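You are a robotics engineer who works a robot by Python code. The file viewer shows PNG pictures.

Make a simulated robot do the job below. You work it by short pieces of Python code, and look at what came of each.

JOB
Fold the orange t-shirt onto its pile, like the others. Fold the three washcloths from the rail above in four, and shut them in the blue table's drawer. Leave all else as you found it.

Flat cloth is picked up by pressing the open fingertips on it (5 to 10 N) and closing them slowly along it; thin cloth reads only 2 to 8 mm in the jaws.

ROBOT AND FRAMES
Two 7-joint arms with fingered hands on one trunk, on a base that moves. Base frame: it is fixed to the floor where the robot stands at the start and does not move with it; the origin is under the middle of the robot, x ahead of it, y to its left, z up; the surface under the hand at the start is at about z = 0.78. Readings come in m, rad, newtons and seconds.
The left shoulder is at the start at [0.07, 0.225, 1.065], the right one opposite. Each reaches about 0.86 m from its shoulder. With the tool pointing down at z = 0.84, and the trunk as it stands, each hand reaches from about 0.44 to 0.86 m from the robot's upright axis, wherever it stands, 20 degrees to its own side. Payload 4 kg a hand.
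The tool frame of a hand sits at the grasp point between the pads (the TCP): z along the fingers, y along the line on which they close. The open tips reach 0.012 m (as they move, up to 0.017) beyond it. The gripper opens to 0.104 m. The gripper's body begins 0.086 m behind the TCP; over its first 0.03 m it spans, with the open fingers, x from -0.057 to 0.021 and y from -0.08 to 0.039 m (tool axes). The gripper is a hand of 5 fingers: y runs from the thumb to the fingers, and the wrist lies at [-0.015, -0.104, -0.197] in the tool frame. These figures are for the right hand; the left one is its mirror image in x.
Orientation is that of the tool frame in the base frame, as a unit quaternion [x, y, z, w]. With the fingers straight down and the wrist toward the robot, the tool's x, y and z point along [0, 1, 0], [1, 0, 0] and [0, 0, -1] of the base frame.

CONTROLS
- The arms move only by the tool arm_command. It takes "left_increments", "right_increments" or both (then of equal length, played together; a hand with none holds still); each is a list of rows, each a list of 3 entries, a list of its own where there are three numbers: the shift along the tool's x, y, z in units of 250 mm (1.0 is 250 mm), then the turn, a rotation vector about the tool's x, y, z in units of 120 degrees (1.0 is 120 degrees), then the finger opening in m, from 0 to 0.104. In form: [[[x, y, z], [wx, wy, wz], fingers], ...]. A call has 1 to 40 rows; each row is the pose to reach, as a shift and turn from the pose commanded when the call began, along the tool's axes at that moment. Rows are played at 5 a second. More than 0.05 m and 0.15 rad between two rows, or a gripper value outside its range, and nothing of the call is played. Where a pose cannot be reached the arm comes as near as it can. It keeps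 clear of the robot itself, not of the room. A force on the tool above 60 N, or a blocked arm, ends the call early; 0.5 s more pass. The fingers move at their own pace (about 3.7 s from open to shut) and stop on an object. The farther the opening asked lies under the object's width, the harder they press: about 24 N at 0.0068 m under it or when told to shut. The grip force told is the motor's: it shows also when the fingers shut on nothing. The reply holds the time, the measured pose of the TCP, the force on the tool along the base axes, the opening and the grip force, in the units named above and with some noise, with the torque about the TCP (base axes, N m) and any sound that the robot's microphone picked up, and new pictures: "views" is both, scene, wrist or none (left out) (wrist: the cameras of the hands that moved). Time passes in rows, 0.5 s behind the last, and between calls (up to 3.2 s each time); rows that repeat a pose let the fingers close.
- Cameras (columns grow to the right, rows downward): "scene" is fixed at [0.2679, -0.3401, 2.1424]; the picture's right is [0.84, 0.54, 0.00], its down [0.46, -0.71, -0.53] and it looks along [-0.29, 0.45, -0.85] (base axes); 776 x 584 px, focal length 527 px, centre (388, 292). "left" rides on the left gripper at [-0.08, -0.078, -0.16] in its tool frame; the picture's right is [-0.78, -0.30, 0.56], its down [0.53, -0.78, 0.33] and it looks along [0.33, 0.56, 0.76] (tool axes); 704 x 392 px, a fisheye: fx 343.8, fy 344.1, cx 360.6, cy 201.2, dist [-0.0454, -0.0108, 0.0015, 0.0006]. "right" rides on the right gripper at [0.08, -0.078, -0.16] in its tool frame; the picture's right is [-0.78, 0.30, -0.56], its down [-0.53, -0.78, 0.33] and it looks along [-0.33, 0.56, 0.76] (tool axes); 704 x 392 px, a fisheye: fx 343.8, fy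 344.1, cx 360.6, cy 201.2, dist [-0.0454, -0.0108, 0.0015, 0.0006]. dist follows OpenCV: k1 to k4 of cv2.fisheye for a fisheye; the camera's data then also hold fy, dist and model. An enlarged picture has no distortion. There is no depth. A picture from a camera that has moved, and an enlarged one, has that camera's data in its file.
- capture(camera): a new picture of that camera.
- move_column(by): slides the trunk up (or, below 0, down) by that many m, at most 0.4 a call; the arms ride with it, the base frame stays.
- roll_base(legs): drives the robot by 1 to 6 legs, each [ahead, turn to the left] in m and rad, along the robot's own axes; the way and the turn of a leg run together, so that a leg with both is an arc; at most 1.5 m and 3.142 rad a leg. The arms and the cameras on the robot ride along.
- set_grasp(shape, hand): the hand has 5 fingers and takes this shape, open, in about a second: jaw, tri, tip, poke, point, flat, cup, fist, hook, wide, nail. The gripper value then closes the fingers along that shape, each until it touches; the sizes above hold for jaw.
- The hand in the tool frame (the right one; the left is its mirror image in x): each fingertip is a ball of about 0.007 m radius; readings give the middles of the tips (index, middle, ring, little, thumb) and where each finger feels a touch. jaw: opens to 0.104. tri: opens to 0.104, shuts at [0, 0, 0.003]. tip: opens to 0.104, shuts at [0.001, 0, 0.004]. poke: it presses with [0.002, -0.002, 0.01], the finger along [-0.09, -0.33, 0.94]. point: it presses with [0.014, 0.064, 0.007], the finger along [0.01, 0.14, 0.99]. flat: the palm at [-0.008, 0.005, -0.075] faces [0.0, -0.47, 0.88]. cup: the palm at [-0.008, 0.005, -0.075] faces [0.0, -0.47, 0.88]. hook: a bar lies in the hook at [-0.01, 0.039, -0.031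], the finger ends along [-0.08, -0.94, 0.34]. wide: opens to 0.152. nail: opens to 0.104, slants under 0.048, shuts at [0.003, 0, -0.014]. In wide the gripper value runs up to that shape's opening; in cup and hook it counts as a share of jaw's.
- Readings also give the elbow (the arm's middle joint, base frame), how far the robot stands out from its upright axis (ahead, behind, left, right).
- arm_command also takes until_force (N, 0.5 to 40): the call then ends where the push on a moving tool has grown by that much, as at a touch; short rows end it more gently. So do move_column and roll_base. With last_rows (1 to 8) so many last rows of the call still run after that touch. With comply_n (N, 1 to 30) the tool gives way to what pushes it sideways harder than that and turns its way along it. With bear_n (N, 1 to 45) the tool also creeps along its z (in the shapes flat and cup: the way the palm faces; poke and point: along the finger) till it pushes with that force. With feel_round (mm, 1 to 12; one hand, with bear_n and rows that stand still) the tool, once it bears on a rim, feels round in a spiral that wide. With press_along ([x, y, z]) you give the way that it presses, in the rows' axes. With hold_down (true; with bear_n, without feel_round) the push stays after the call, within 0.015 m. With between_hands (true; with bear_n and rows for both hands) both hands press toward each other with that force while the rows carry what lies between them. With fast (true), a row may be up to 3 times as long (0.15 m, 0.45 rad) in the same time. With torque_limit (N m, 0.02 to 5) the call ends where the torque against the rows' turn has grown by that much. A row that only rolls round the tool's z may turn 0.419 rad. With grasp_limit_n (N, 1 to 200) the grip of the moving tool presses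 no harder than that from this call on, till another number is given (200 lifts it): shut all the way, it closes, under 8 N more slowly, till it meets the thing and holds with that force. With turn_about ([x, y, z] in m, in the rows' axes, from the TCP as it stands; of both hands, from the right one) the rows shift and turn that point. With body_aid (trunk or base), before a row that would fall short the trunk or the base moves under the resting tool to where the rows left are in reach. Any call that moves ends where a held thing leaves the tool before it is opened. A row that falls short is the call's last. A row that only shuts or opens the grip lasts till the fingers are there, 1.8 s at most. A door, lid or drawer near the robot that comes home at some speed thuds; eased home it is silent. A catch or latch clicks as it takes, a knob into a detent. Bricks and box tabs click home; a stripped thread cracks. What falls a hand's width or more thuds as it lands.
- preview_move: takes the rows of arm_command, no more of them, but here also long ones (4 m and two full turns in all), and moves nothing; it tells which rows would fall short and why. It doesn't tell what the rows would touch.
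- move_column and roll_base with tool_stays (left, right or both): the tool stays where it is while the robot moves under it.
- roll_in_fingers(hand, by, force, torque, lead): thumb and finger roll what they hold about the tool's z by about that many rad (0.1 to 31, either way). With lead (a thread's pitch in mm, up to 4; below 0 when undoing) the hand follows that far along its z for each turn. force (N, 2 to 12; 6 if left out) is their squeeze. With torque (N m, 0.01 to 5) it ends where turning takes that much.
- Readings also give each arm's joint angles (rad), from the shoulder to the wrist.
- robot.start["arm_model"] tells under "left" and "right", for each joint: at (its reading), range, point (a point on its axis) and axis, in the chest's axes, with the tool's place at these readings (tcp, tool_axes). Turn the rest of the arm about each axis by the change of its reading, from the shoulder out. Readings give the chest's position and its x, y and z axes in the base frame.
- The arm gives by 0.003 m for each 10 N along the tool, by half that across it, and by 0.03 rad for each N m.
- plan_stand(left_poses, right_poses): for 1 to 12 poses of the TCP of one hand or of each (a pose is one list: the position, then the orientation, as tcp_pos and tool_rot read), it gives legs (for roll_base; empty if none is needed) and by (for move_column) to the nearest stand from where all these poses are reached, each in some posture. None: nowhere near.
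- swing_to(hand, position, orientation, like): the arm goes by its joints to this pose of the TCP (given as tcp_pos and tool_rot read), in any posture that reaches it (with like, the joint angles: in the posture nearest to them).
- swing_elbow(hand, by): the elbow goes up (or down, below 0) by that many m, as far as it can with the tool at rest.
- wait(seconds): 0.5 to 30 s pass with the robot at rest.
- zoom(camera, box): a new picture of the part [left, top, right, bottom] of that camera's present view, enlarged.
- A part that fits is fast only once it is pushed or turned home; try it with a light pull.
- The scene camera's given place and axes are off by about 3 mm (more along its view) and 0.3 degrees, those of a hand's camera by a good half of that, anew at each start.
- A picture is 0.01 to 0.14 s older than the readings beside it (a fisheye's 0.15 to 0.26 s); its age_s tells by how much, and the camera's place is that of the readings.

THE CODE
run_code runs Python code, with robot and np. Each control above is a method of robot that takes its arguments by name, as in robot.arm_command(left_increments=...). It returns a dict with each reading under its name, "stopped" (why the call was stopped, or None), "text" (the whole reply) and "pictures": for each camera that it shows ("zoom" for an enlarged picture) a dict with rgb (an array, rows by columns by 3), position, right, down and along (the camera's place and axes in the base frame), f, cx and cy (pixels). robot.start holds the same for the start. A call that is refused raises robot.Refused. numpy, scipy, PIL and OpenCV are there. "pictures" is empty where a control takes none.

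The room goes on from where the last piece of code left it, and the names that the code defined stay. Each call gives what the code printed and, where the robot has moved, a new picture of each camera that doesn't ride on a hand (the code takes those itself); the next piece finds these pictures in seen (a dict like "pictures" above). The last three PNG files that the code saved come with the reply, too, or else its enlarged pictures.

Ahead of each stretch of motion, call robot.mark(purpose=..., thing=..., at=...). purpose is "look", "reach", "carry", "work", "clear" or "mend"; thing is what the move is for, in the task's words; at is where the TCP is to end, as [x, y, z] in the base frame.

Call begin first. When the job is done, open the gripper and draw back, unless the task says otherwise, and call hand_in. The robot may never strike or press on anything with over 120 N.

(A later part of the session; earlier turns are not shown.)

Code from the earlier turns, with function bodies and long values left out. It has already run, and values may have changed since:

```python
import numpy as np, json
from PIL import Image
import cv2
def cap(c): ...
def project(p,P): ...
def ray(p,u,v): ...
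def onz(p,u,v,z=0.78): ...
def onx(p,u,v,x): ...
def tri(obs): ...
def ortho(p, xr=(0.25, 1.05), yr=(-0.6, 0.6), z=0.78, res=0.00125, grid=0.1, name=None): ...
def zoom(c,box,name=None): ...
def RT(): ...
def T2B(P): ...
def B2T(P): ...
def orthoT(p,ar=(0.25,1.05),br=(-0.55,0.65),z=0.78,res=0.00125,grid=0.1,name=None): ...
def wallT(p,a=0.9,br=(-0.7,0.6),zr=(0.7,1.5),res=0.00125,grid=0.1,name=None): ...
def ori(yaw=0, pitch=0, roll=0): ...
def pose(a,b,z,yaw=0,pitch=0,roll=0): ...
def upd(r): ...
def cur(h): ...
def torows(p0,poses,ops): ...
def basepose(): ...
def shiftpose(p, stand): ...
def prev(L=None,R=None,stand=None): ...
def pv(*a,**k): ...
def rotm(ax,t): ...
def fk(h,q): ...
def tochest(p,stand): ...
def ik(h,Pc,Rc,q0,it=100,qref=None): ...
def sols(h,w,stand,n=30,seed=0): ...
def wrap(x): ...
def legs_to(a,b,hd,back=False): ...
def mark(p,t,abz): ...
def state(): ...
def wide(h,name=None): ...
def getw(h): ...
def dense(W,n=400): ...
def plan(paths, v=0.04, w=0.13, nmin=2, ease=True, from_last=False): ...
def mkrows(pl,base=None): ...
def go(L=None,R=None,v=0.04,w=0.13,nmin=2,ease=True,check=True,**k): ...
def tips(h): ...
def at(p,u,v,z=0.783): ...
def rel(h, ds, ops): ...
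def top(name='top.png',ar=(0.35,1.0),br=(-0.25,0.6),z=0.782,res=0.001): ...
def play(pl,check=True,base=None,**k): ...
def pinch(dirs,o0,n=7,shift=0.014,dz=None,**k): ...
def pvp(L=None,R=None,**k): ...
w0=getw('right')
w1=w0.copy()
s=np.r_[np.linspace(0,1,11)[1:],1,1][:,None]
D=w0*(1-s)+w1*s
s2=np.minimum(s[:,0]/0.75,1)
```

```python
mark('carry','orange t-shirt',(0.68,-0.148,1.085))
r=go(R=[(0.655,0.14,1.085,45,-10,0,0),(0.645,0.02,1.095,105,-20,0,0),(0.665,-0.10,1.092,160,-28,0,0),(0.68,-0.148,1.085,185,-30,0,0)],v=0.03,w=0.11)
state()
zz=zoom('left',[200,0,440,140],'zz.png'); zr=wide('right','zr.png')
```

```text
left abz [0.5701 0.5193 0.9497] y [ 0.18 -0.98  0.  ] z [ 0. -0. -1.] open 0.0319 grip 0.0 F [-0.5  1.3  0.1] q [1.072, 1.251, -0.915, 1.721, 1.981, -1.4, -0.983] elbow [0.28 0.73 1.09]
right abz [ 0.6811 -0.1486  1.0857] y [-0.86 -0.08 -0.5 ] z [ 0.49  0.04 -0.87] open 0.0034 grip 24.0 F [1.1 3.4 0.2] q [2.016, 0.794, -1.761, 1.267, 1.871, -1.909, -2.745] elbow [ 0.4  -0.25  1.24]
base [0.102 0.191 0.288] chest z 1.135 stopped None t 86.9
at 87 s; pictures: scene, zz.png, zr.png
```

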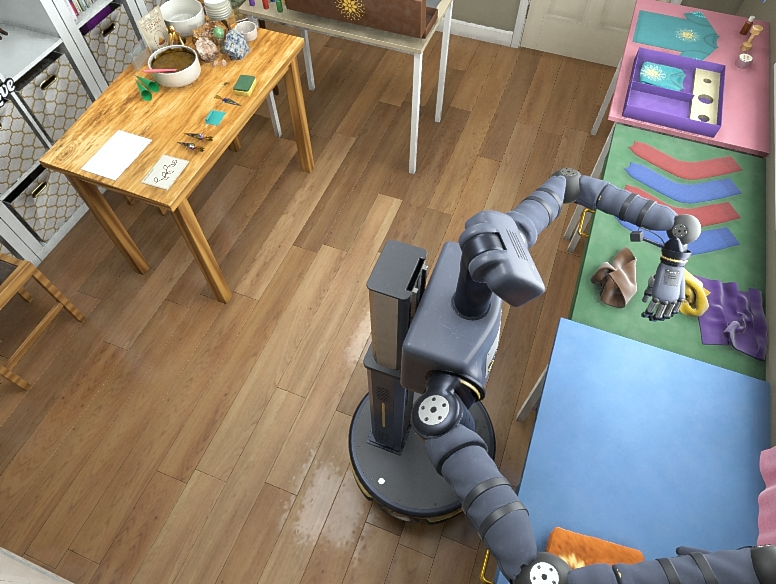

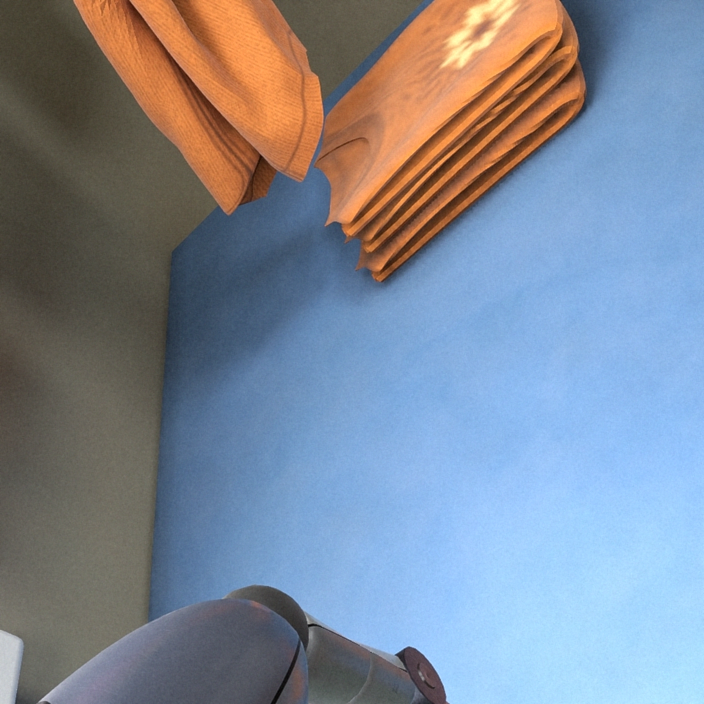

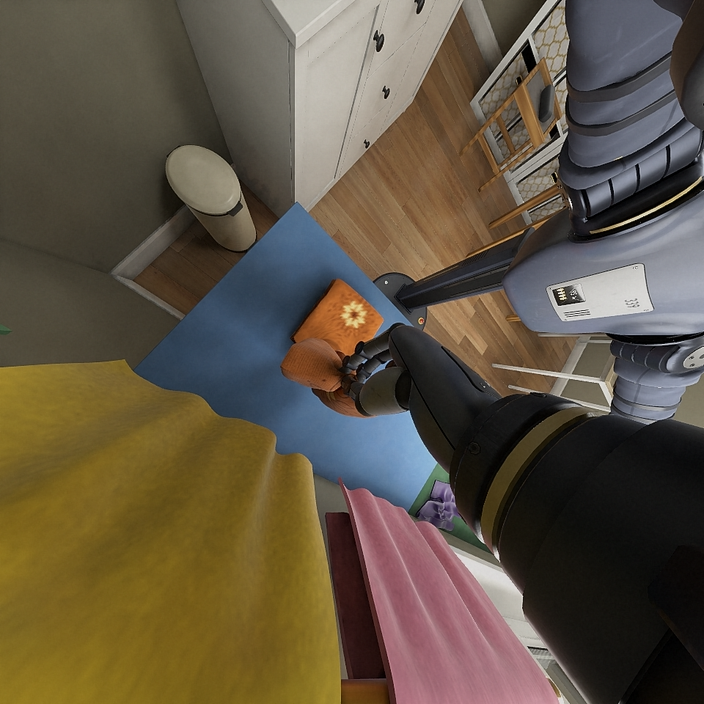

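```python
R2=zr
zz=zoom('left',[180,0,330,60],'zz.png'); z2=zoom('right',[230,60,450,280],'z2.png')
orthoT(z2,ar=(0.4,0.8),br=(-0.35,0.05),z=0.835,res=0.0005,grid=0.05,name='pileR.png')
print({k:v for k,v in zz.items() if k!='rgb'})
```

```text
{'position': array([0.3526, 0.665 , 1.1102]), 'right': array([-0.8299, -0.0118, -0.5578]), 'down': array([ 0.2101,  0.9195, -0.3322]), 'along': array([ 0.5168, -0.3928, -0.7607]), 'f': 1151.0, 'cx': 813.9, 'cy': 1058.7, 'age_s': 0.213}
at 91 s; pictures: zz.png, z2.png, pileR.png
```

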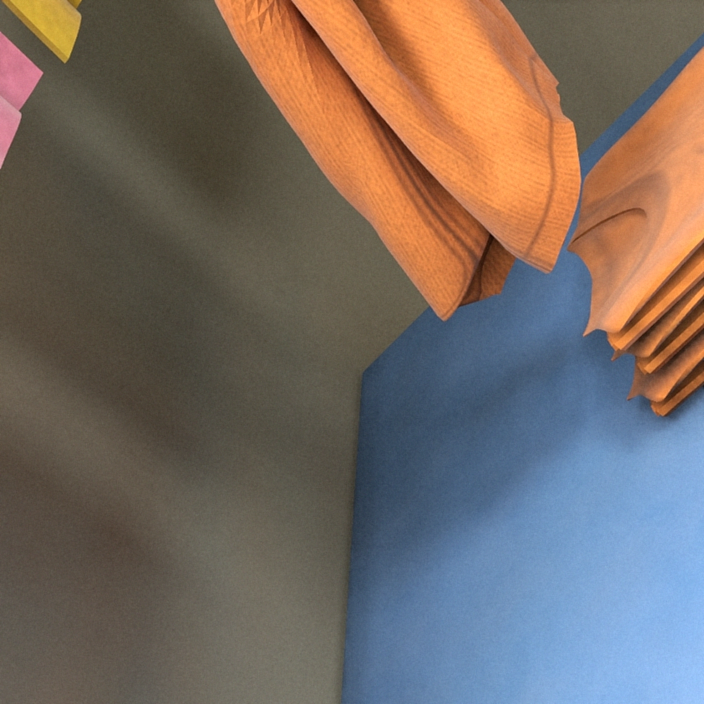

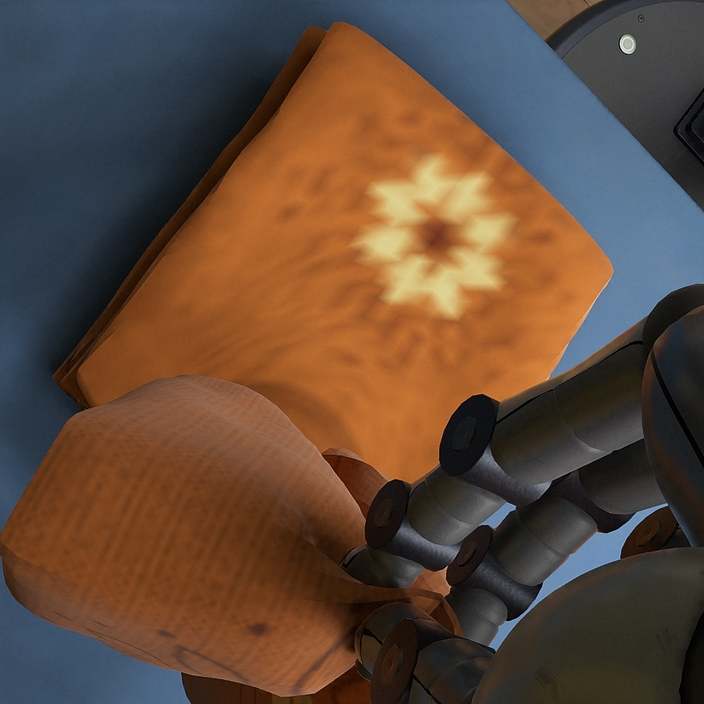

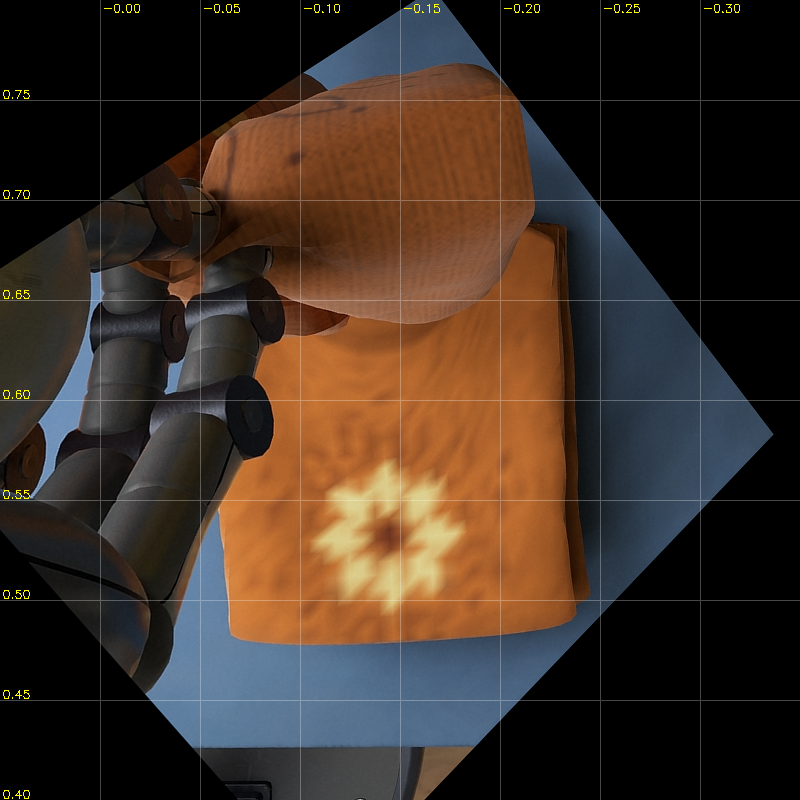

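```python
def onb(p,u,v,b):
    d=B2T(ray(p,u,v)); o=B2T(p['position']); return (o+d*(b-o[1])/d[1]).round(4)
def ona(p,u,v,a):
    d=B2T(ray(p,u,v)); o=B2T(p['position']); return (o+d*(a-o[0])/d[0]).round(4)
print('hem corner',onb(zz,550,272,-0.09),'shoulder',onb(zz,445,320,-0.09),'collar',onb(zz,500,293,-0.12),'hem spine',onb(zz,583,180,-0.145),onb(zz,560,85,-0.2),'pile collarL',onb(zz,585,335,-0.087),'pile collarR',onb(zz,568,249,-0.187))
zw=wide('left','zl.png')
```

```text
hem corner [ 0.6897 -0.09    0.8645] shoulder [ 0.75   -0.09    0.8824] collar [ 0.7281 -0.12    0.863 ] hem spine [ 0.6608 -0.145   0.8655] [ 0.6531 -0.2     0.8867] pile collarL [ 0.6968 -0.087   0.8314] pile collarR [ 0.7031 -0.187   0.8313]
at 91 s; pictures: zl.png
```

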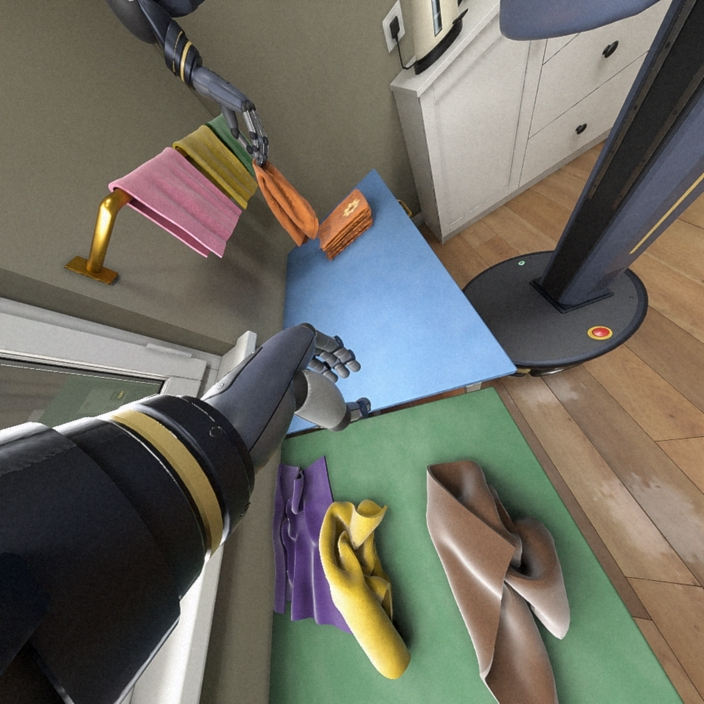

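```python
mark('carry','orange t-shirt',(0.585,-0.146,0.985))
r=go(R=[(0.715,-0.139,1.07,184,-36,0,0),(0.715,-0.139,1.038,184,-38,0,0),(0.65,-0.142,1.018,184,-40,0,0),(0.585,-0.146,0.982,184,-42,0,0)],v=0.015,w=0.11)
state()
zz=zoom('left',[230,0,440,90],'zz.png'); zr=zoom('right',[100,60,460,392],'zr.png')
```

```text
left abz [0.57   0.5194 0.9496] y [ 0.18 -0.98  0.  ] z [ 0. -0. -1.] open 0.0319 grip 0.1 F [-2.1  0.7 -0.6] q [1.07, 1.251, -0.916, 1.721, 1.981, -1.4, -0.983] elbow [0.28 0.73 1.09]
right abz [ 0.5851 -0.145   0.982 ] y [-0.74 -0.05 -0.67] z [ 0.66  0.05 -0.75] open 0.0034 grip 24.0 F [1.5 2.2 0.4] q [1.922, 1.227, -1.778, 2.004, 1.677, -1.569, -2.435] elbow [ 0.3  -0.34  1.18]
base [0.102 0.191 0.288] chest z 1.1354 stopped None t 94.7
at 95 s; pictures: scene, zz.png, zr.png
```

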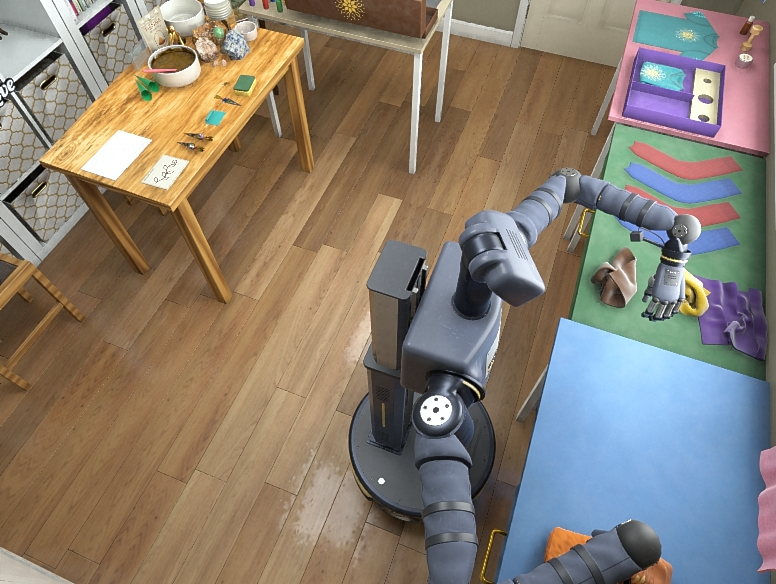

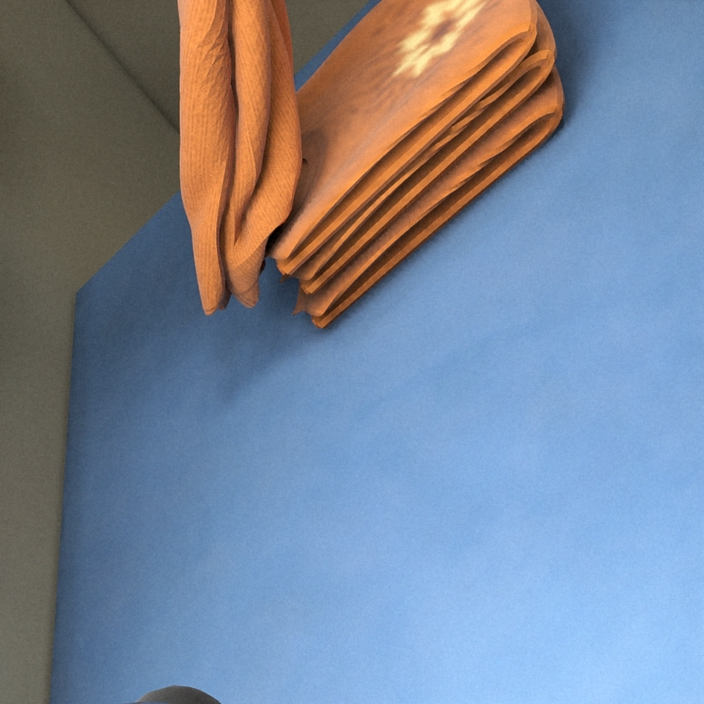

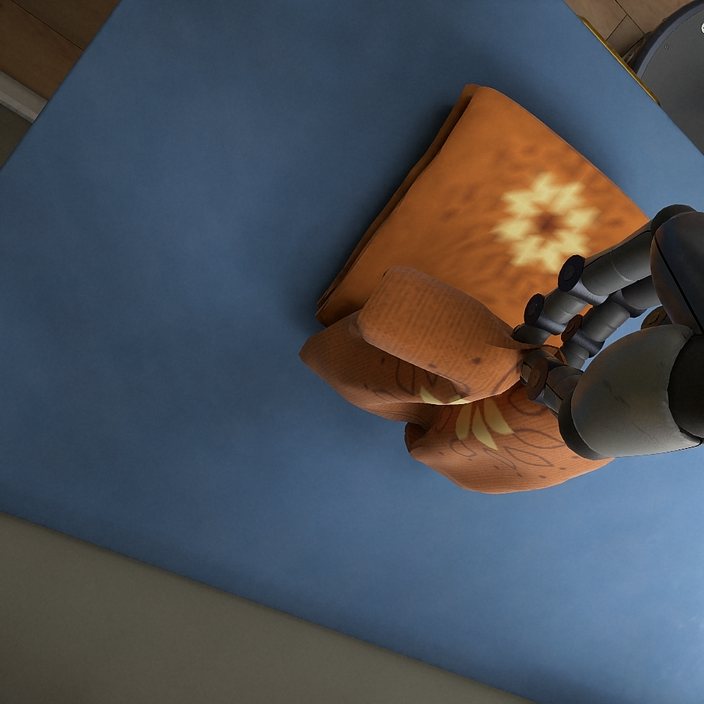

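```python
mark('carry','orange t-shirt',(0.487,-0.151,0.866))
r=go(R=[(0.535,-0.149,0.935,184,-44,0,0),(0.502,-0.151,0.888,184,-46,0,0),(0.487,-0.151,0.866,184,-46,0,0)],v=0.012,w=0.11)
state()
zz=zoom('left',[270,0,480,90],'zz.png'); zr=zoom('right',[0,60,460,392],'zr.png')
```

```text
left abz [0.5699 0.5193 0.9498] y [ 0.18 -0.98  0.  ] z [ 0. -0. -1.] open 0.0319 grip 0.0 F [-2.   0.5 -0.5] q [1.07, 1.253, -0.916, 1.721, 1.981, -1.4, -0.983] elbow [0.28 0.73 1.09]
right abz [ 0.488  -0.1512  0.8655] y [-0.69 -0.05 -0.72] z [ 0.72  0.04 -0.69] open 0.0034 grip 24.3 F [1.6 2.6 1.8] q [1.672, 1.527, -1.911, 2.384, 1.279, -1.299, -2.306] elbow [ 0.21 -0.36  1.13]
base [0.102 0.191 0.288] chest z 1.1354 stopped None t 98.8
at 99 s; pictures: scene, zz.png, zr.png
```

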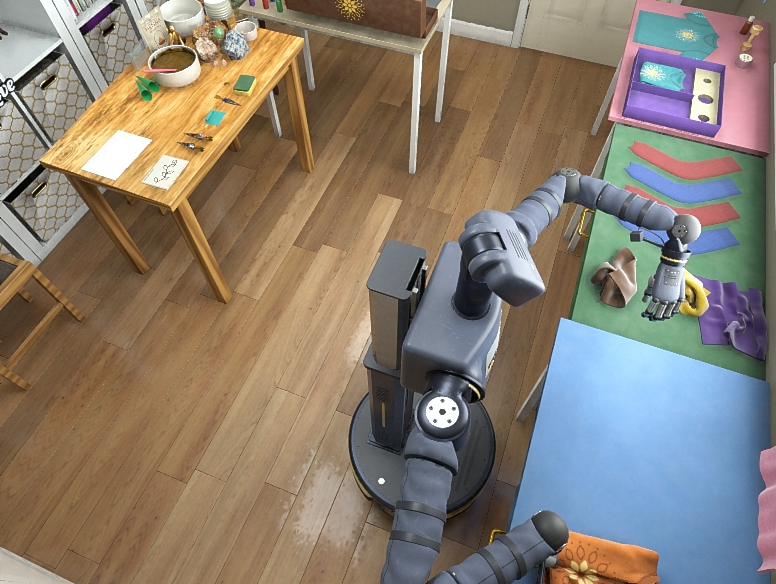

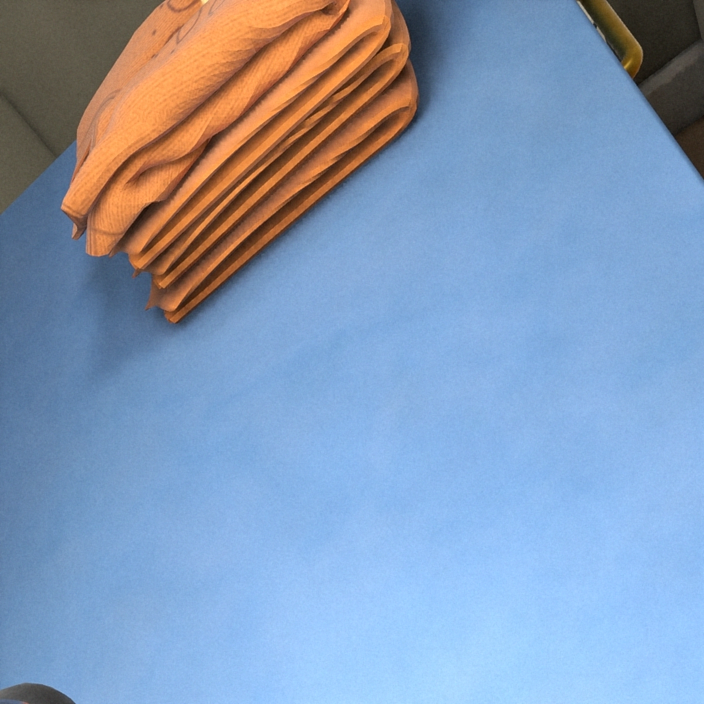

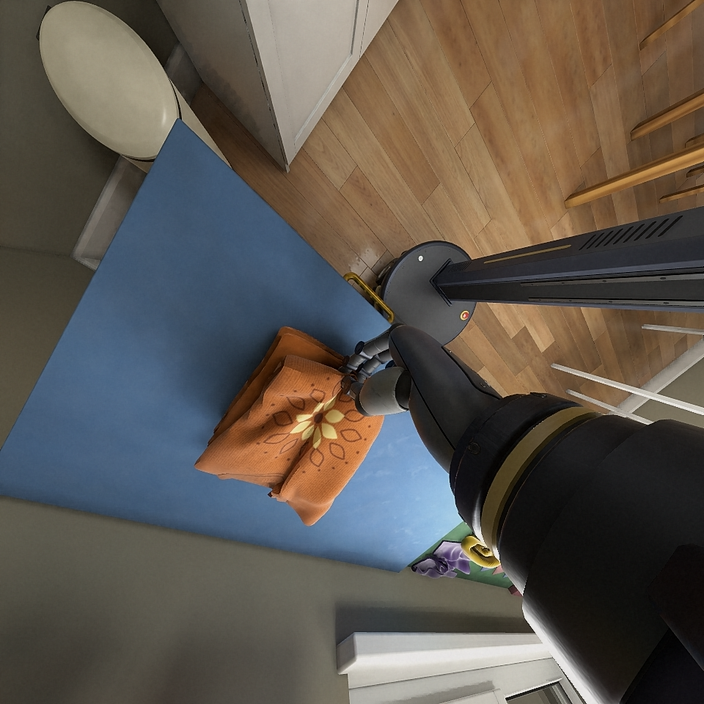

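```python
z2=zoom('right',[130,130,440,392],'z2.png')
orthoT(z2,ar=(0.4,0.8),br=(-0.35,0.05),z=0.855,res=0.0005,grid=0.05,name='pileR.png')
zz=zoom('left',[270,0,440,40],'zz.png')
for nm,o in [('sh L',[(zr,308,526),(zz,0,0)])]: pass
```

```text
at 103 s; pictures: z2.png, pileR.png, zz.png
```

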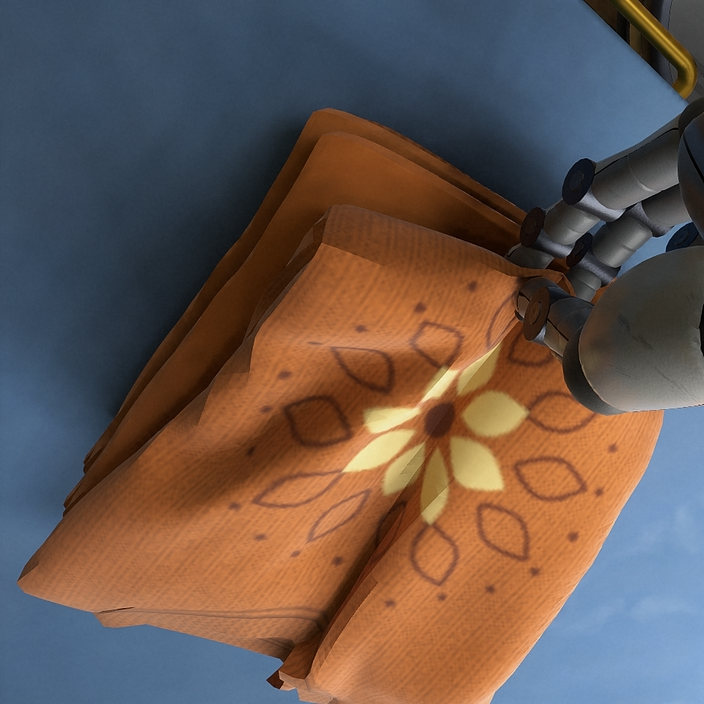

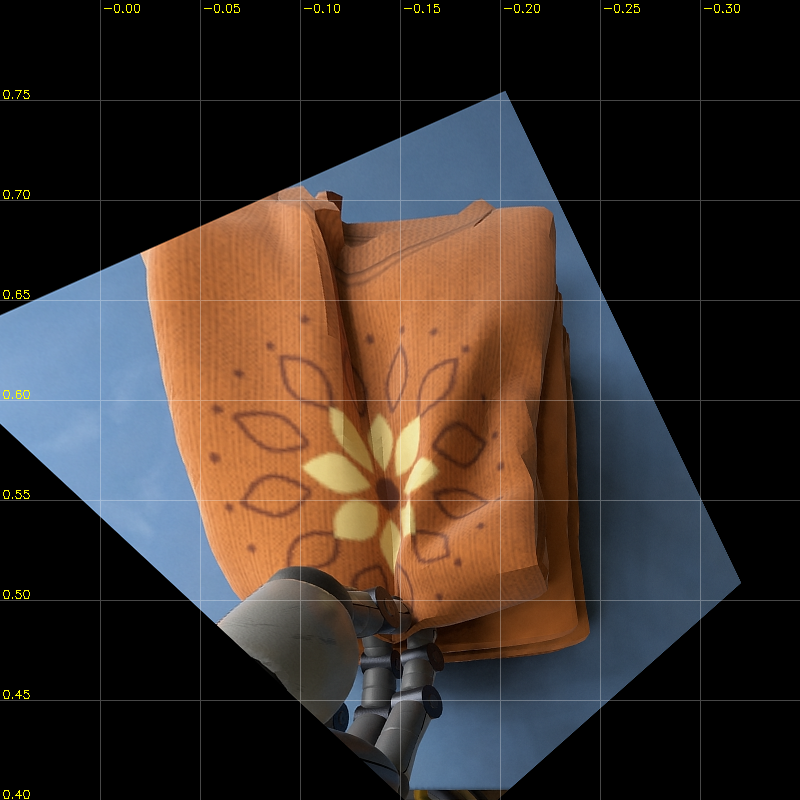

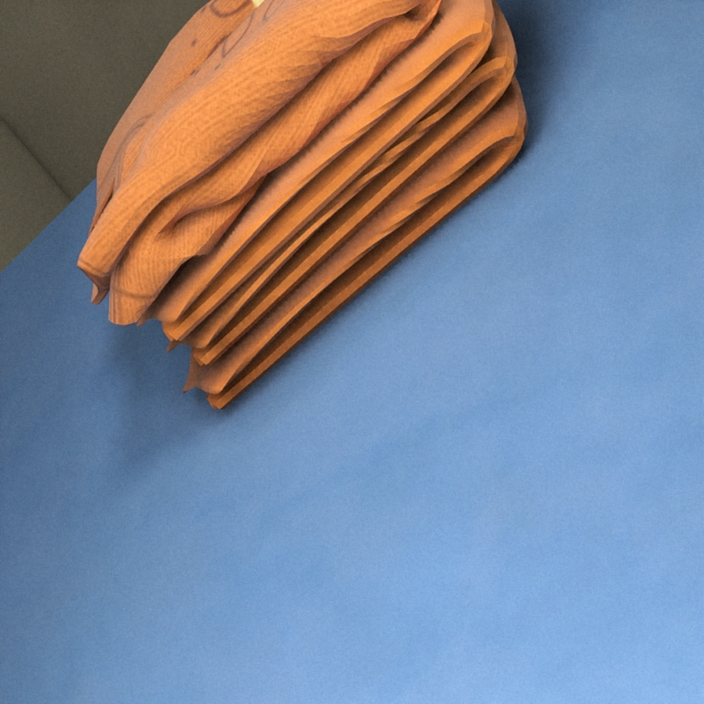

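```python
mark('carry','orange t-shirt',(0.473,-0.152,0.86))
print(pvp(R=[(0.473,-0.152,0.86,184,-42,0,0),(0.468,-0.152,0.86,184,-40,0,0.035),(0.455,-0.154,0.885,184,-32,0,0.04),(0.48,-0.16,0.95,180,-25,0,0.04)]))
r=go(R=[(0.473,-0.152,0.86,184,-42,0,0)],v=0.005,ease=False)
mark('clear','orange t-shirt',(0.48,-0.16,0.95))
r=go(R=[(0.468,-0.152,0.86,184,-40,0,0.035)],nmin=6,ease=False)
r=go(R=[(0.455,-0.154,0.885,184,-32,0,0.04),(0.48,-0.16,0.95,180,-25,0,0.04)],v=0.02)
state()
zz=zoom('left',[270,0,440,40],'zz.png'); z2=zoom('right',[130,130,440,392],'z2.png')
orthoT(z2,ar=(0.4,0.8),br=(-0.35,0.05),z=0.86,res=0.0005,grid=0.05,name='pileR.png')
```

```text
(6, 'every row is in reach')
left abz [0.5699 0.5194 0.9497] y [ 0.18 -0.98  0.  ] z [ 0. -0. -1.] open 0.0319 grip 0.0 F [-1.3 -0.3 -1.1] q [1.091, 1.257, -0.941, 1.721, 1.988, -1.393, -0.986] elbow [0.28 0.73 1.09]
right abz [ 0.4804 -0.1599  0.9506] y [-0.91 -0.   -0.42] z [ 0.42 -0.   -0.91] open 0.0397 grip 0.1 F [-1.4  1.2  0.2] q [1.923, 1.353, -1.827, 2.147, 1.829, -1.751, -2.337] elbow [ 0.26 -0.35  1.16]
base [0.102 0.191 0.288] chest z 1.1349 stopped None t 108.6
at 109 s; pictures: scene, zz.png, z2.png, pileR.png
```

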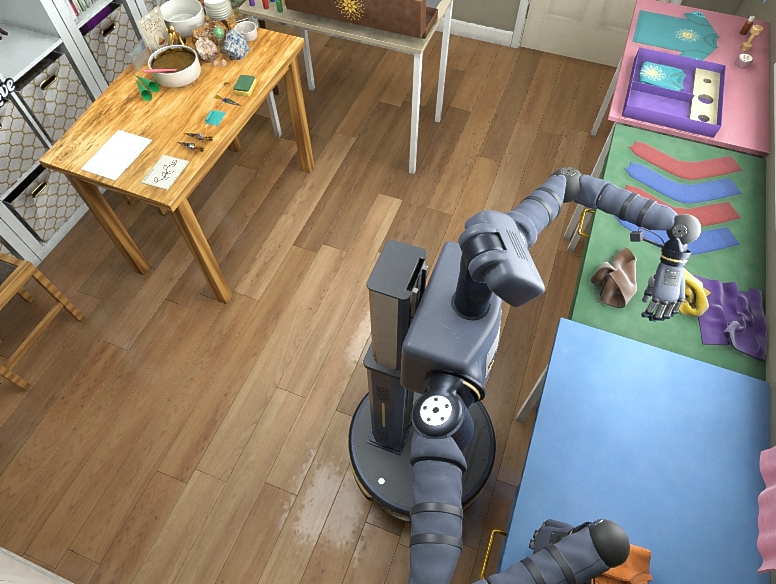

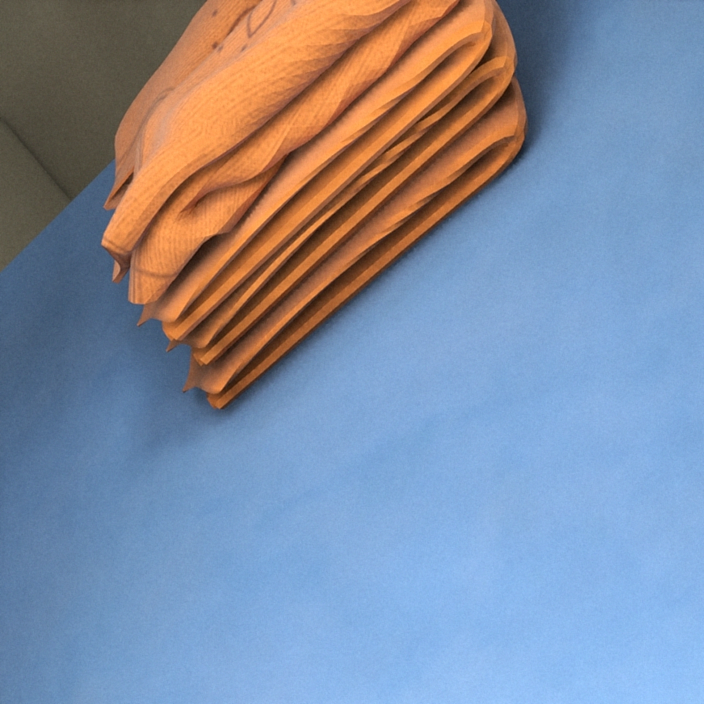

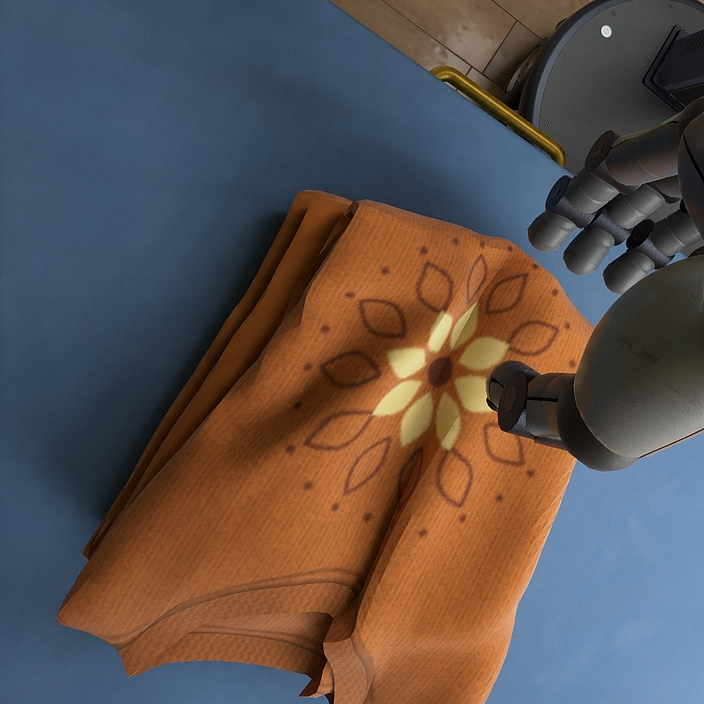

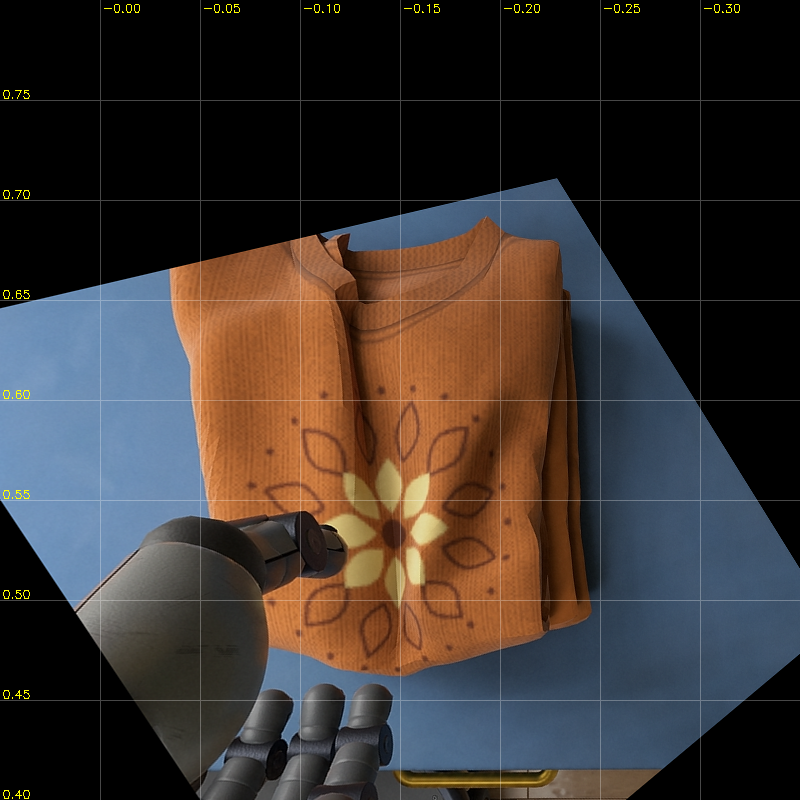

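```python
zl=zoom('left',[300,0,420,10],'zl.png') if False else None
zl=zoom('left',[250,0,480,20],'zl.png'); zr=zoom('right',[60,160,440,392],'zr.png')
print({k:v for k,v in zl.items() if k!='rgb'})
w=wide('left'); Image.fromarray(w['rgb'][160:280,290:410]).resize((840,840),Image.BICUBIC).save('crop.png')
```

```text
{'position': array([0.3524, 0.665 , 1.1102]), 'right': array([-0.8299, -0.0119, -0.5577]), 'down': array([ 0.21  ,  0.9196, -0.3321]), 'along': array([ 0.5169, -0.3927, -0.7607]), 'f': 858.7, 'cx': 336.7, 'cy': 914.7, 'age_s': 0.229}
at 109 s; pictures: zl.png, zr.png, crop.png
```

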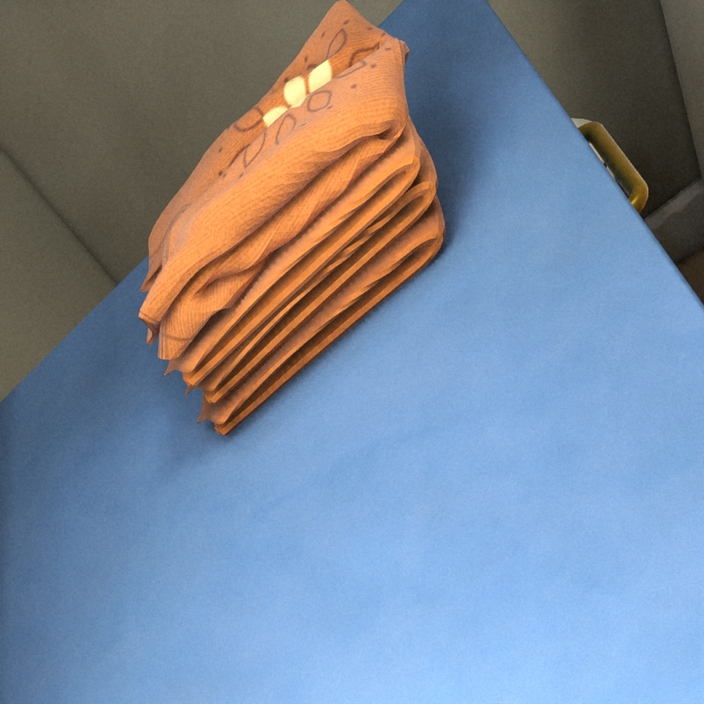

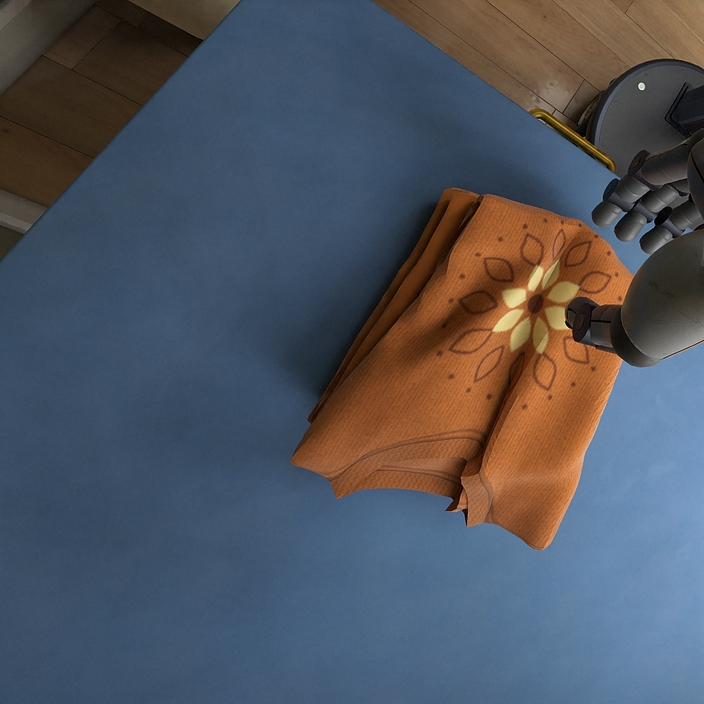

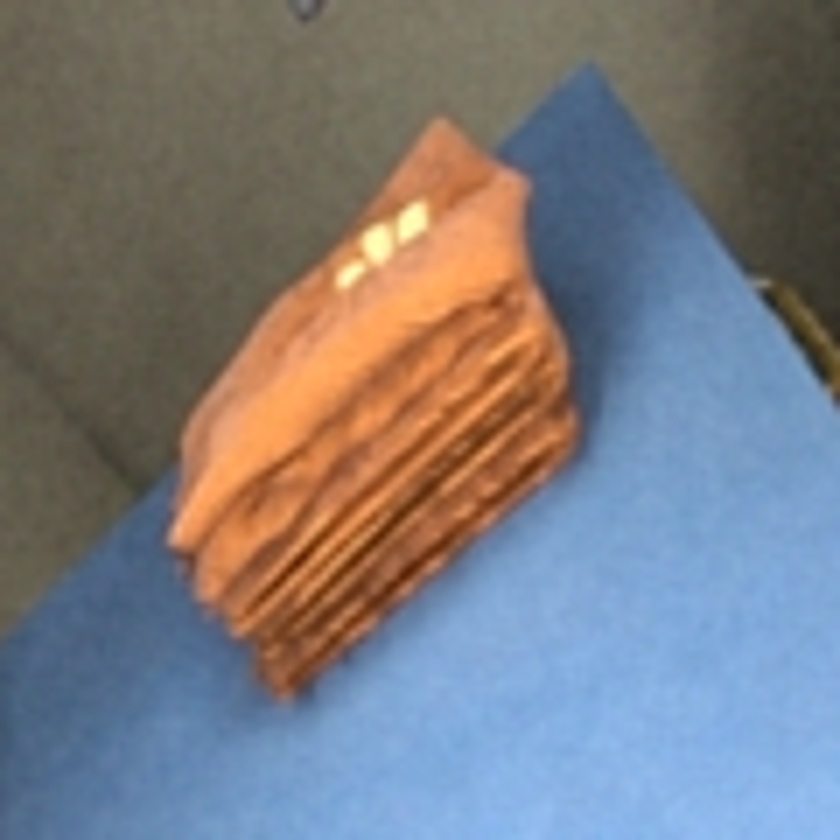

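```python
for nm,o in [('shoulder L',[(zl,140,316),(zr,541,549)]),('near R corner',[(zl,342,0),(zr,486,195)]),('dot L far',[(zl,222,177),(zr,549,397)]),('dot L2',[(zl,305,127),(zr,573,385)]),('collarR',[(zl,142,290),(zr,337,498)]),('petal L',[(zl,285,129),(zr,577,350)]),('petal L far',[(zl,254,149),(zr,545,372)]),('fold mid',[(zl,405,48),(zr,578,222)]),('petalR',[(zl,337,42),(zr,532,250)])]:
    X,e=tri(o); print(nm,B2T(X).round(3),np.round(e,4))
# side view in the plane b=-0.055
def sideT(p,b,ar=(0.4,0.8),zr_=(0.75,0.95),res=0.0005,grid=0.02,name=None):
    zs=np.arange(zr_[1],zr_[0],-res); xs=np.arange(ar[0],ar[1],res)
    Z,X=np.meshgrid(zs,xs,indexing='ij'); uv=project(p,T2B(np.stack([X,np.full_like(X,b),Z],-1))).astype(np.float32)
    im=cv2.remap(np.ascontiguousarray(p['rgb']),uv[...,0],uv[...,1],cv2.INTER_CUBIC); ov=im.copy()
    for z in np.arange(np.ceil(zr_[0]/grid)*grid,zr_[1],grid):
        r=int(round((zr_[1]-z)/res)); cv2.line(ov,(0,r),(im.shape[1],r),(255,255,255),1); cv2.putText(im,f'{z:.2f}',(2,r-2),0,0.4,(255,255,0),1); cv2.putText(ov,f'{z:.2f}',(2,r-2),0,0.4,(255,255,0),1)
    for x in np.arange(np.ceil(ar[0]/0.05)*0.05,ar[1],0.05):
        c=int(round((x-ar[0])/res)); cv2.line(ov,(c,0),(c,im.shape[0]),(255,255,255),1); cv2.putText(im,f'{x:.2f}',(c+2,12),0,0.4,(255,255,0),1); cv2.putText(ov,f'{x:.2f}',(c+2,12),0,0.4,(255,255,0),1)
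    im=cv2.addWeighted(im,0.75,ov,0.25,0)
    if name: Image.fromarray(im).save(name)
    return im
sideT(zl,-0.06,name='side.png')
```

```text
shoulder L [ 0.674 -0.056  0.882] [0.0007 0.0007]
near R corner [ 0.483 -0.222  0.875] [0.0002 0.0002]
dot L far [ 0.586 -0.11   0.886] [0.0056 0.0056]
dot L2 [ 0.548 -0.101  0.884] [0.0173 0.0173]
collarR [ 0.701 -0.191  0.846] [0.001 0.001]
petal L [ 0.544 -0.109  0.882] [0.0005 0.0005]
petal L far [ 0.567 -0.122  0.882] [0. 0.]
fold mid [ 0.463 -0.149  0.854] [0.0008 0.0008]
petalR [ 0.498 -0.175  0.875] [0.0015 0.0015]
at 109 s; pictures: side.png
```

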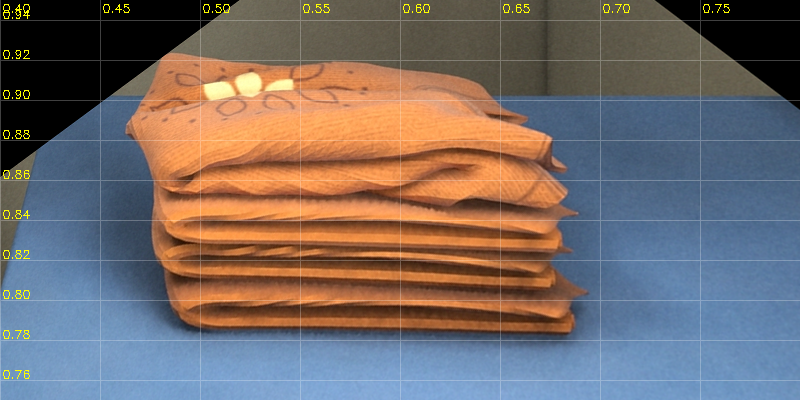

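```python
mark('work','orange t-shirt: smooth the pleat',(0.62,-0.122,0.868))
r=go(R=[(0.56,-0.14,0.955,130,-8,0,0.042),(0.618,-0.123,0.92,93,8,0,0.042),(0.62,-0.122,0.895,93,10,0,0.042)],v=0.03,w=0.13)
r=go(R=[(0.62,-0.122,0.858,93,10,0,0.042)],v=0.005,ease=False,until_force=5)
state(); print(tips('right'))
zl=zoom('left',[250,0,480,20],'zl.png'); zr=zoom('right',[160,100,480,392],'zr.png')
```

```text
STOPPED: stopped in row 7 (right hand): the force on the tool changed by as much as was asked; the commanded pose now lies on the row's line, as far along as the tool got
left abz [0.5695 0.5195 0.9498] y [ 0.18 -0.98  0.  ] z [ 0. -0. -1.] open 0.0319 grip 0.1 F [-1.4  0.9  0.2] q [1.089, 1.257, -0.941, 1.721, 1.988, -1.391, -0.986] elbow [0.28 0.73 1.09]
right abz [ 0.6199 -0.1216  0.8721] y [-0.05  0.98  0.18] z [-0.01  0.18 -0.98] open 0.0428 grip 0.1 F [-0.6  0.2  3.8] q [1.539, 1.075, -1.805, 1.325, 2.48, -1.253, -1.635] elbow [ 0.35 -0.31  1.13]
base [0.102 0.191 0.288] chest z 1.1353 stopped stopped in row 7 (right hand): the force on the tool changed by as much as was asked; the commanded pose now lies on the row's line, as far along as the tool got t 113.9
[[ 0.6127 -0.0934  0.8722]
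 [ 0.6293 -0.0933  0.8738]
 [ 0.6464 -0.0929  0.8773]
 [ 0.6612 -0.0922  0.8898]
 [ 0.6209 -0.1498  0.8641]]
at 114 s; pictures: scene, zl.png, zr.png
```

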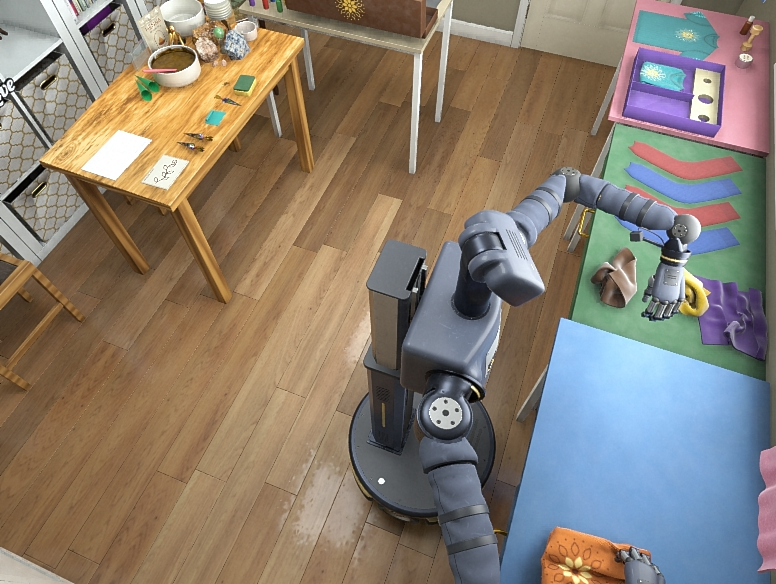

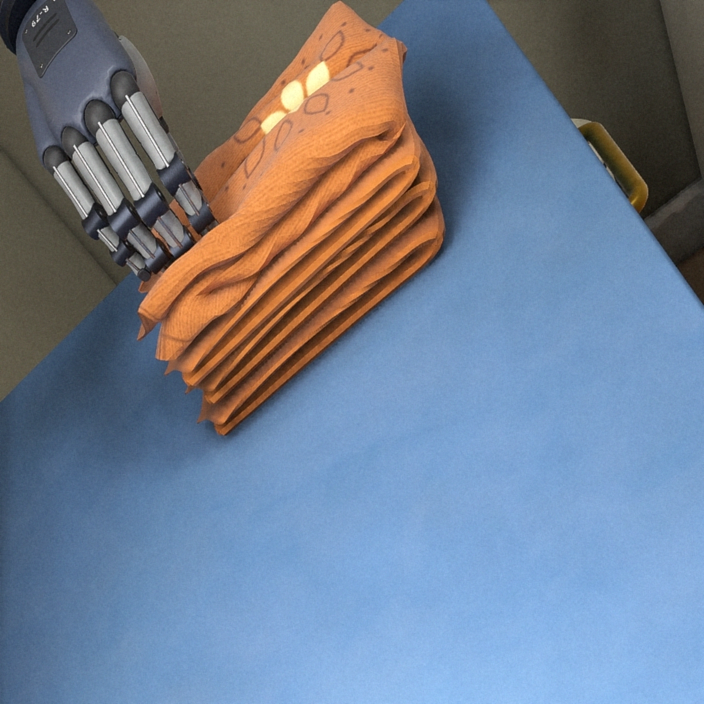

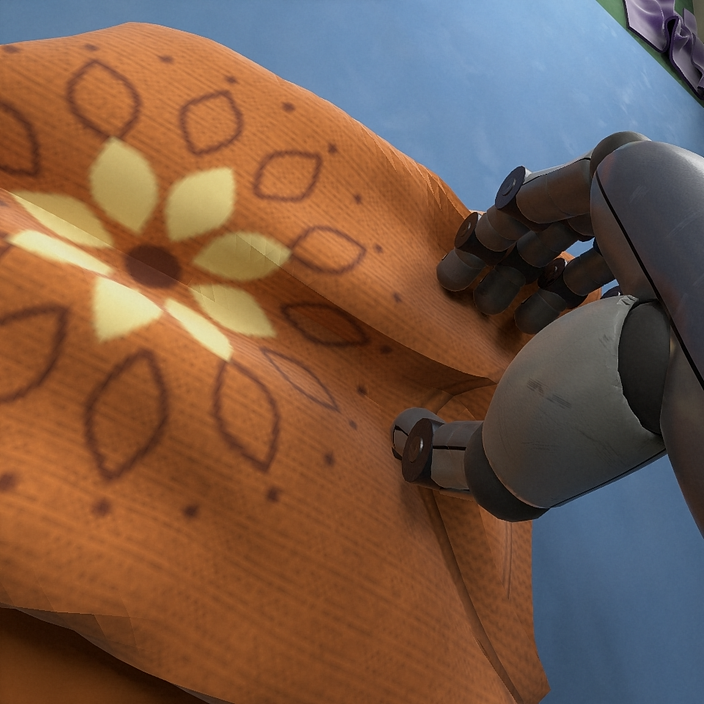

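```python
r=go(R=[(0.62,-0.1216,0.866,93,10,0,0.042),(0.62,-0.117,0.865,93,8,0,0.064)],v=0.0015,ease=False)
state()
zr=zoom('right',[160,100,480,392],'zr0.png')
mark('clear','orange t-shirt',(0.60,-0.10,0.96))
r=go(R=[(0.62,-0.117,0.90,93,6,0,0.064),(0.60,-0.10,0.96,110,-8,0,0.055)],v=0.025)
state()
zl=zoom('left',[250,0,480,20],'zl.png'); zr=wide('right','zr.png'); sideT(zl,-0.06,name='side.png')
```

```text
left abz [0.5688 0.521  0.9497] y [ 0.18 -0.98  0.  ] z [ 0. -0. -1.] open 0.0319 grip 0.0 F [-1.5  0.4  0. ] q [1.089, 1.257, -0.941, 1.721, 1.988, -1.391, -0.986] elbow [0.28 0.73 1.09]
right abz [ 0.62   -0.1137  0.8697] y [-0.05  0.99  0.14] z [-0.    0.14 -0.99] open 0.067 grip 5.2 F [-1.3  3.6 10.5] q [1.55, 1.07, -1.812, 1.361, 2.438, -1.218, -1.592] elbow [ 0.35 -0.31  1.13]
base [0.102 0.191 0.288] chest z 1.1354 stopped None t 116.1
left abz [0.5698 0.5194 0.9499] y [ 0.18 -0.98  0.  ] z [ 0. -0. -1.] open 0.0319 grip 0.1 F [-1.3 -1.   0.7] q [1.091, 1.257, -0.941, 1.721, 1.988, -1.393, -0.984] elbow [0.28 0.73 1.09]
right abz [ 0.601  -0.1039  0.9539] y [-0.34  0.93 -0.14] z [ 0.04 -0.13 -0.99] open 0.0558 grip 0.0 F [-0.9 -0.   0.1] q [1.808, 1.009, -1.826, 1.524, 2.204, -1.461, -1.459] elbow [ 0.36 -0.3   1.18]
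base [0.102 0.191 0.288] chest z 1.135 stopped None t 118.1
at 118 s; pictures: scene, zl.png, zr.png, side.png
```

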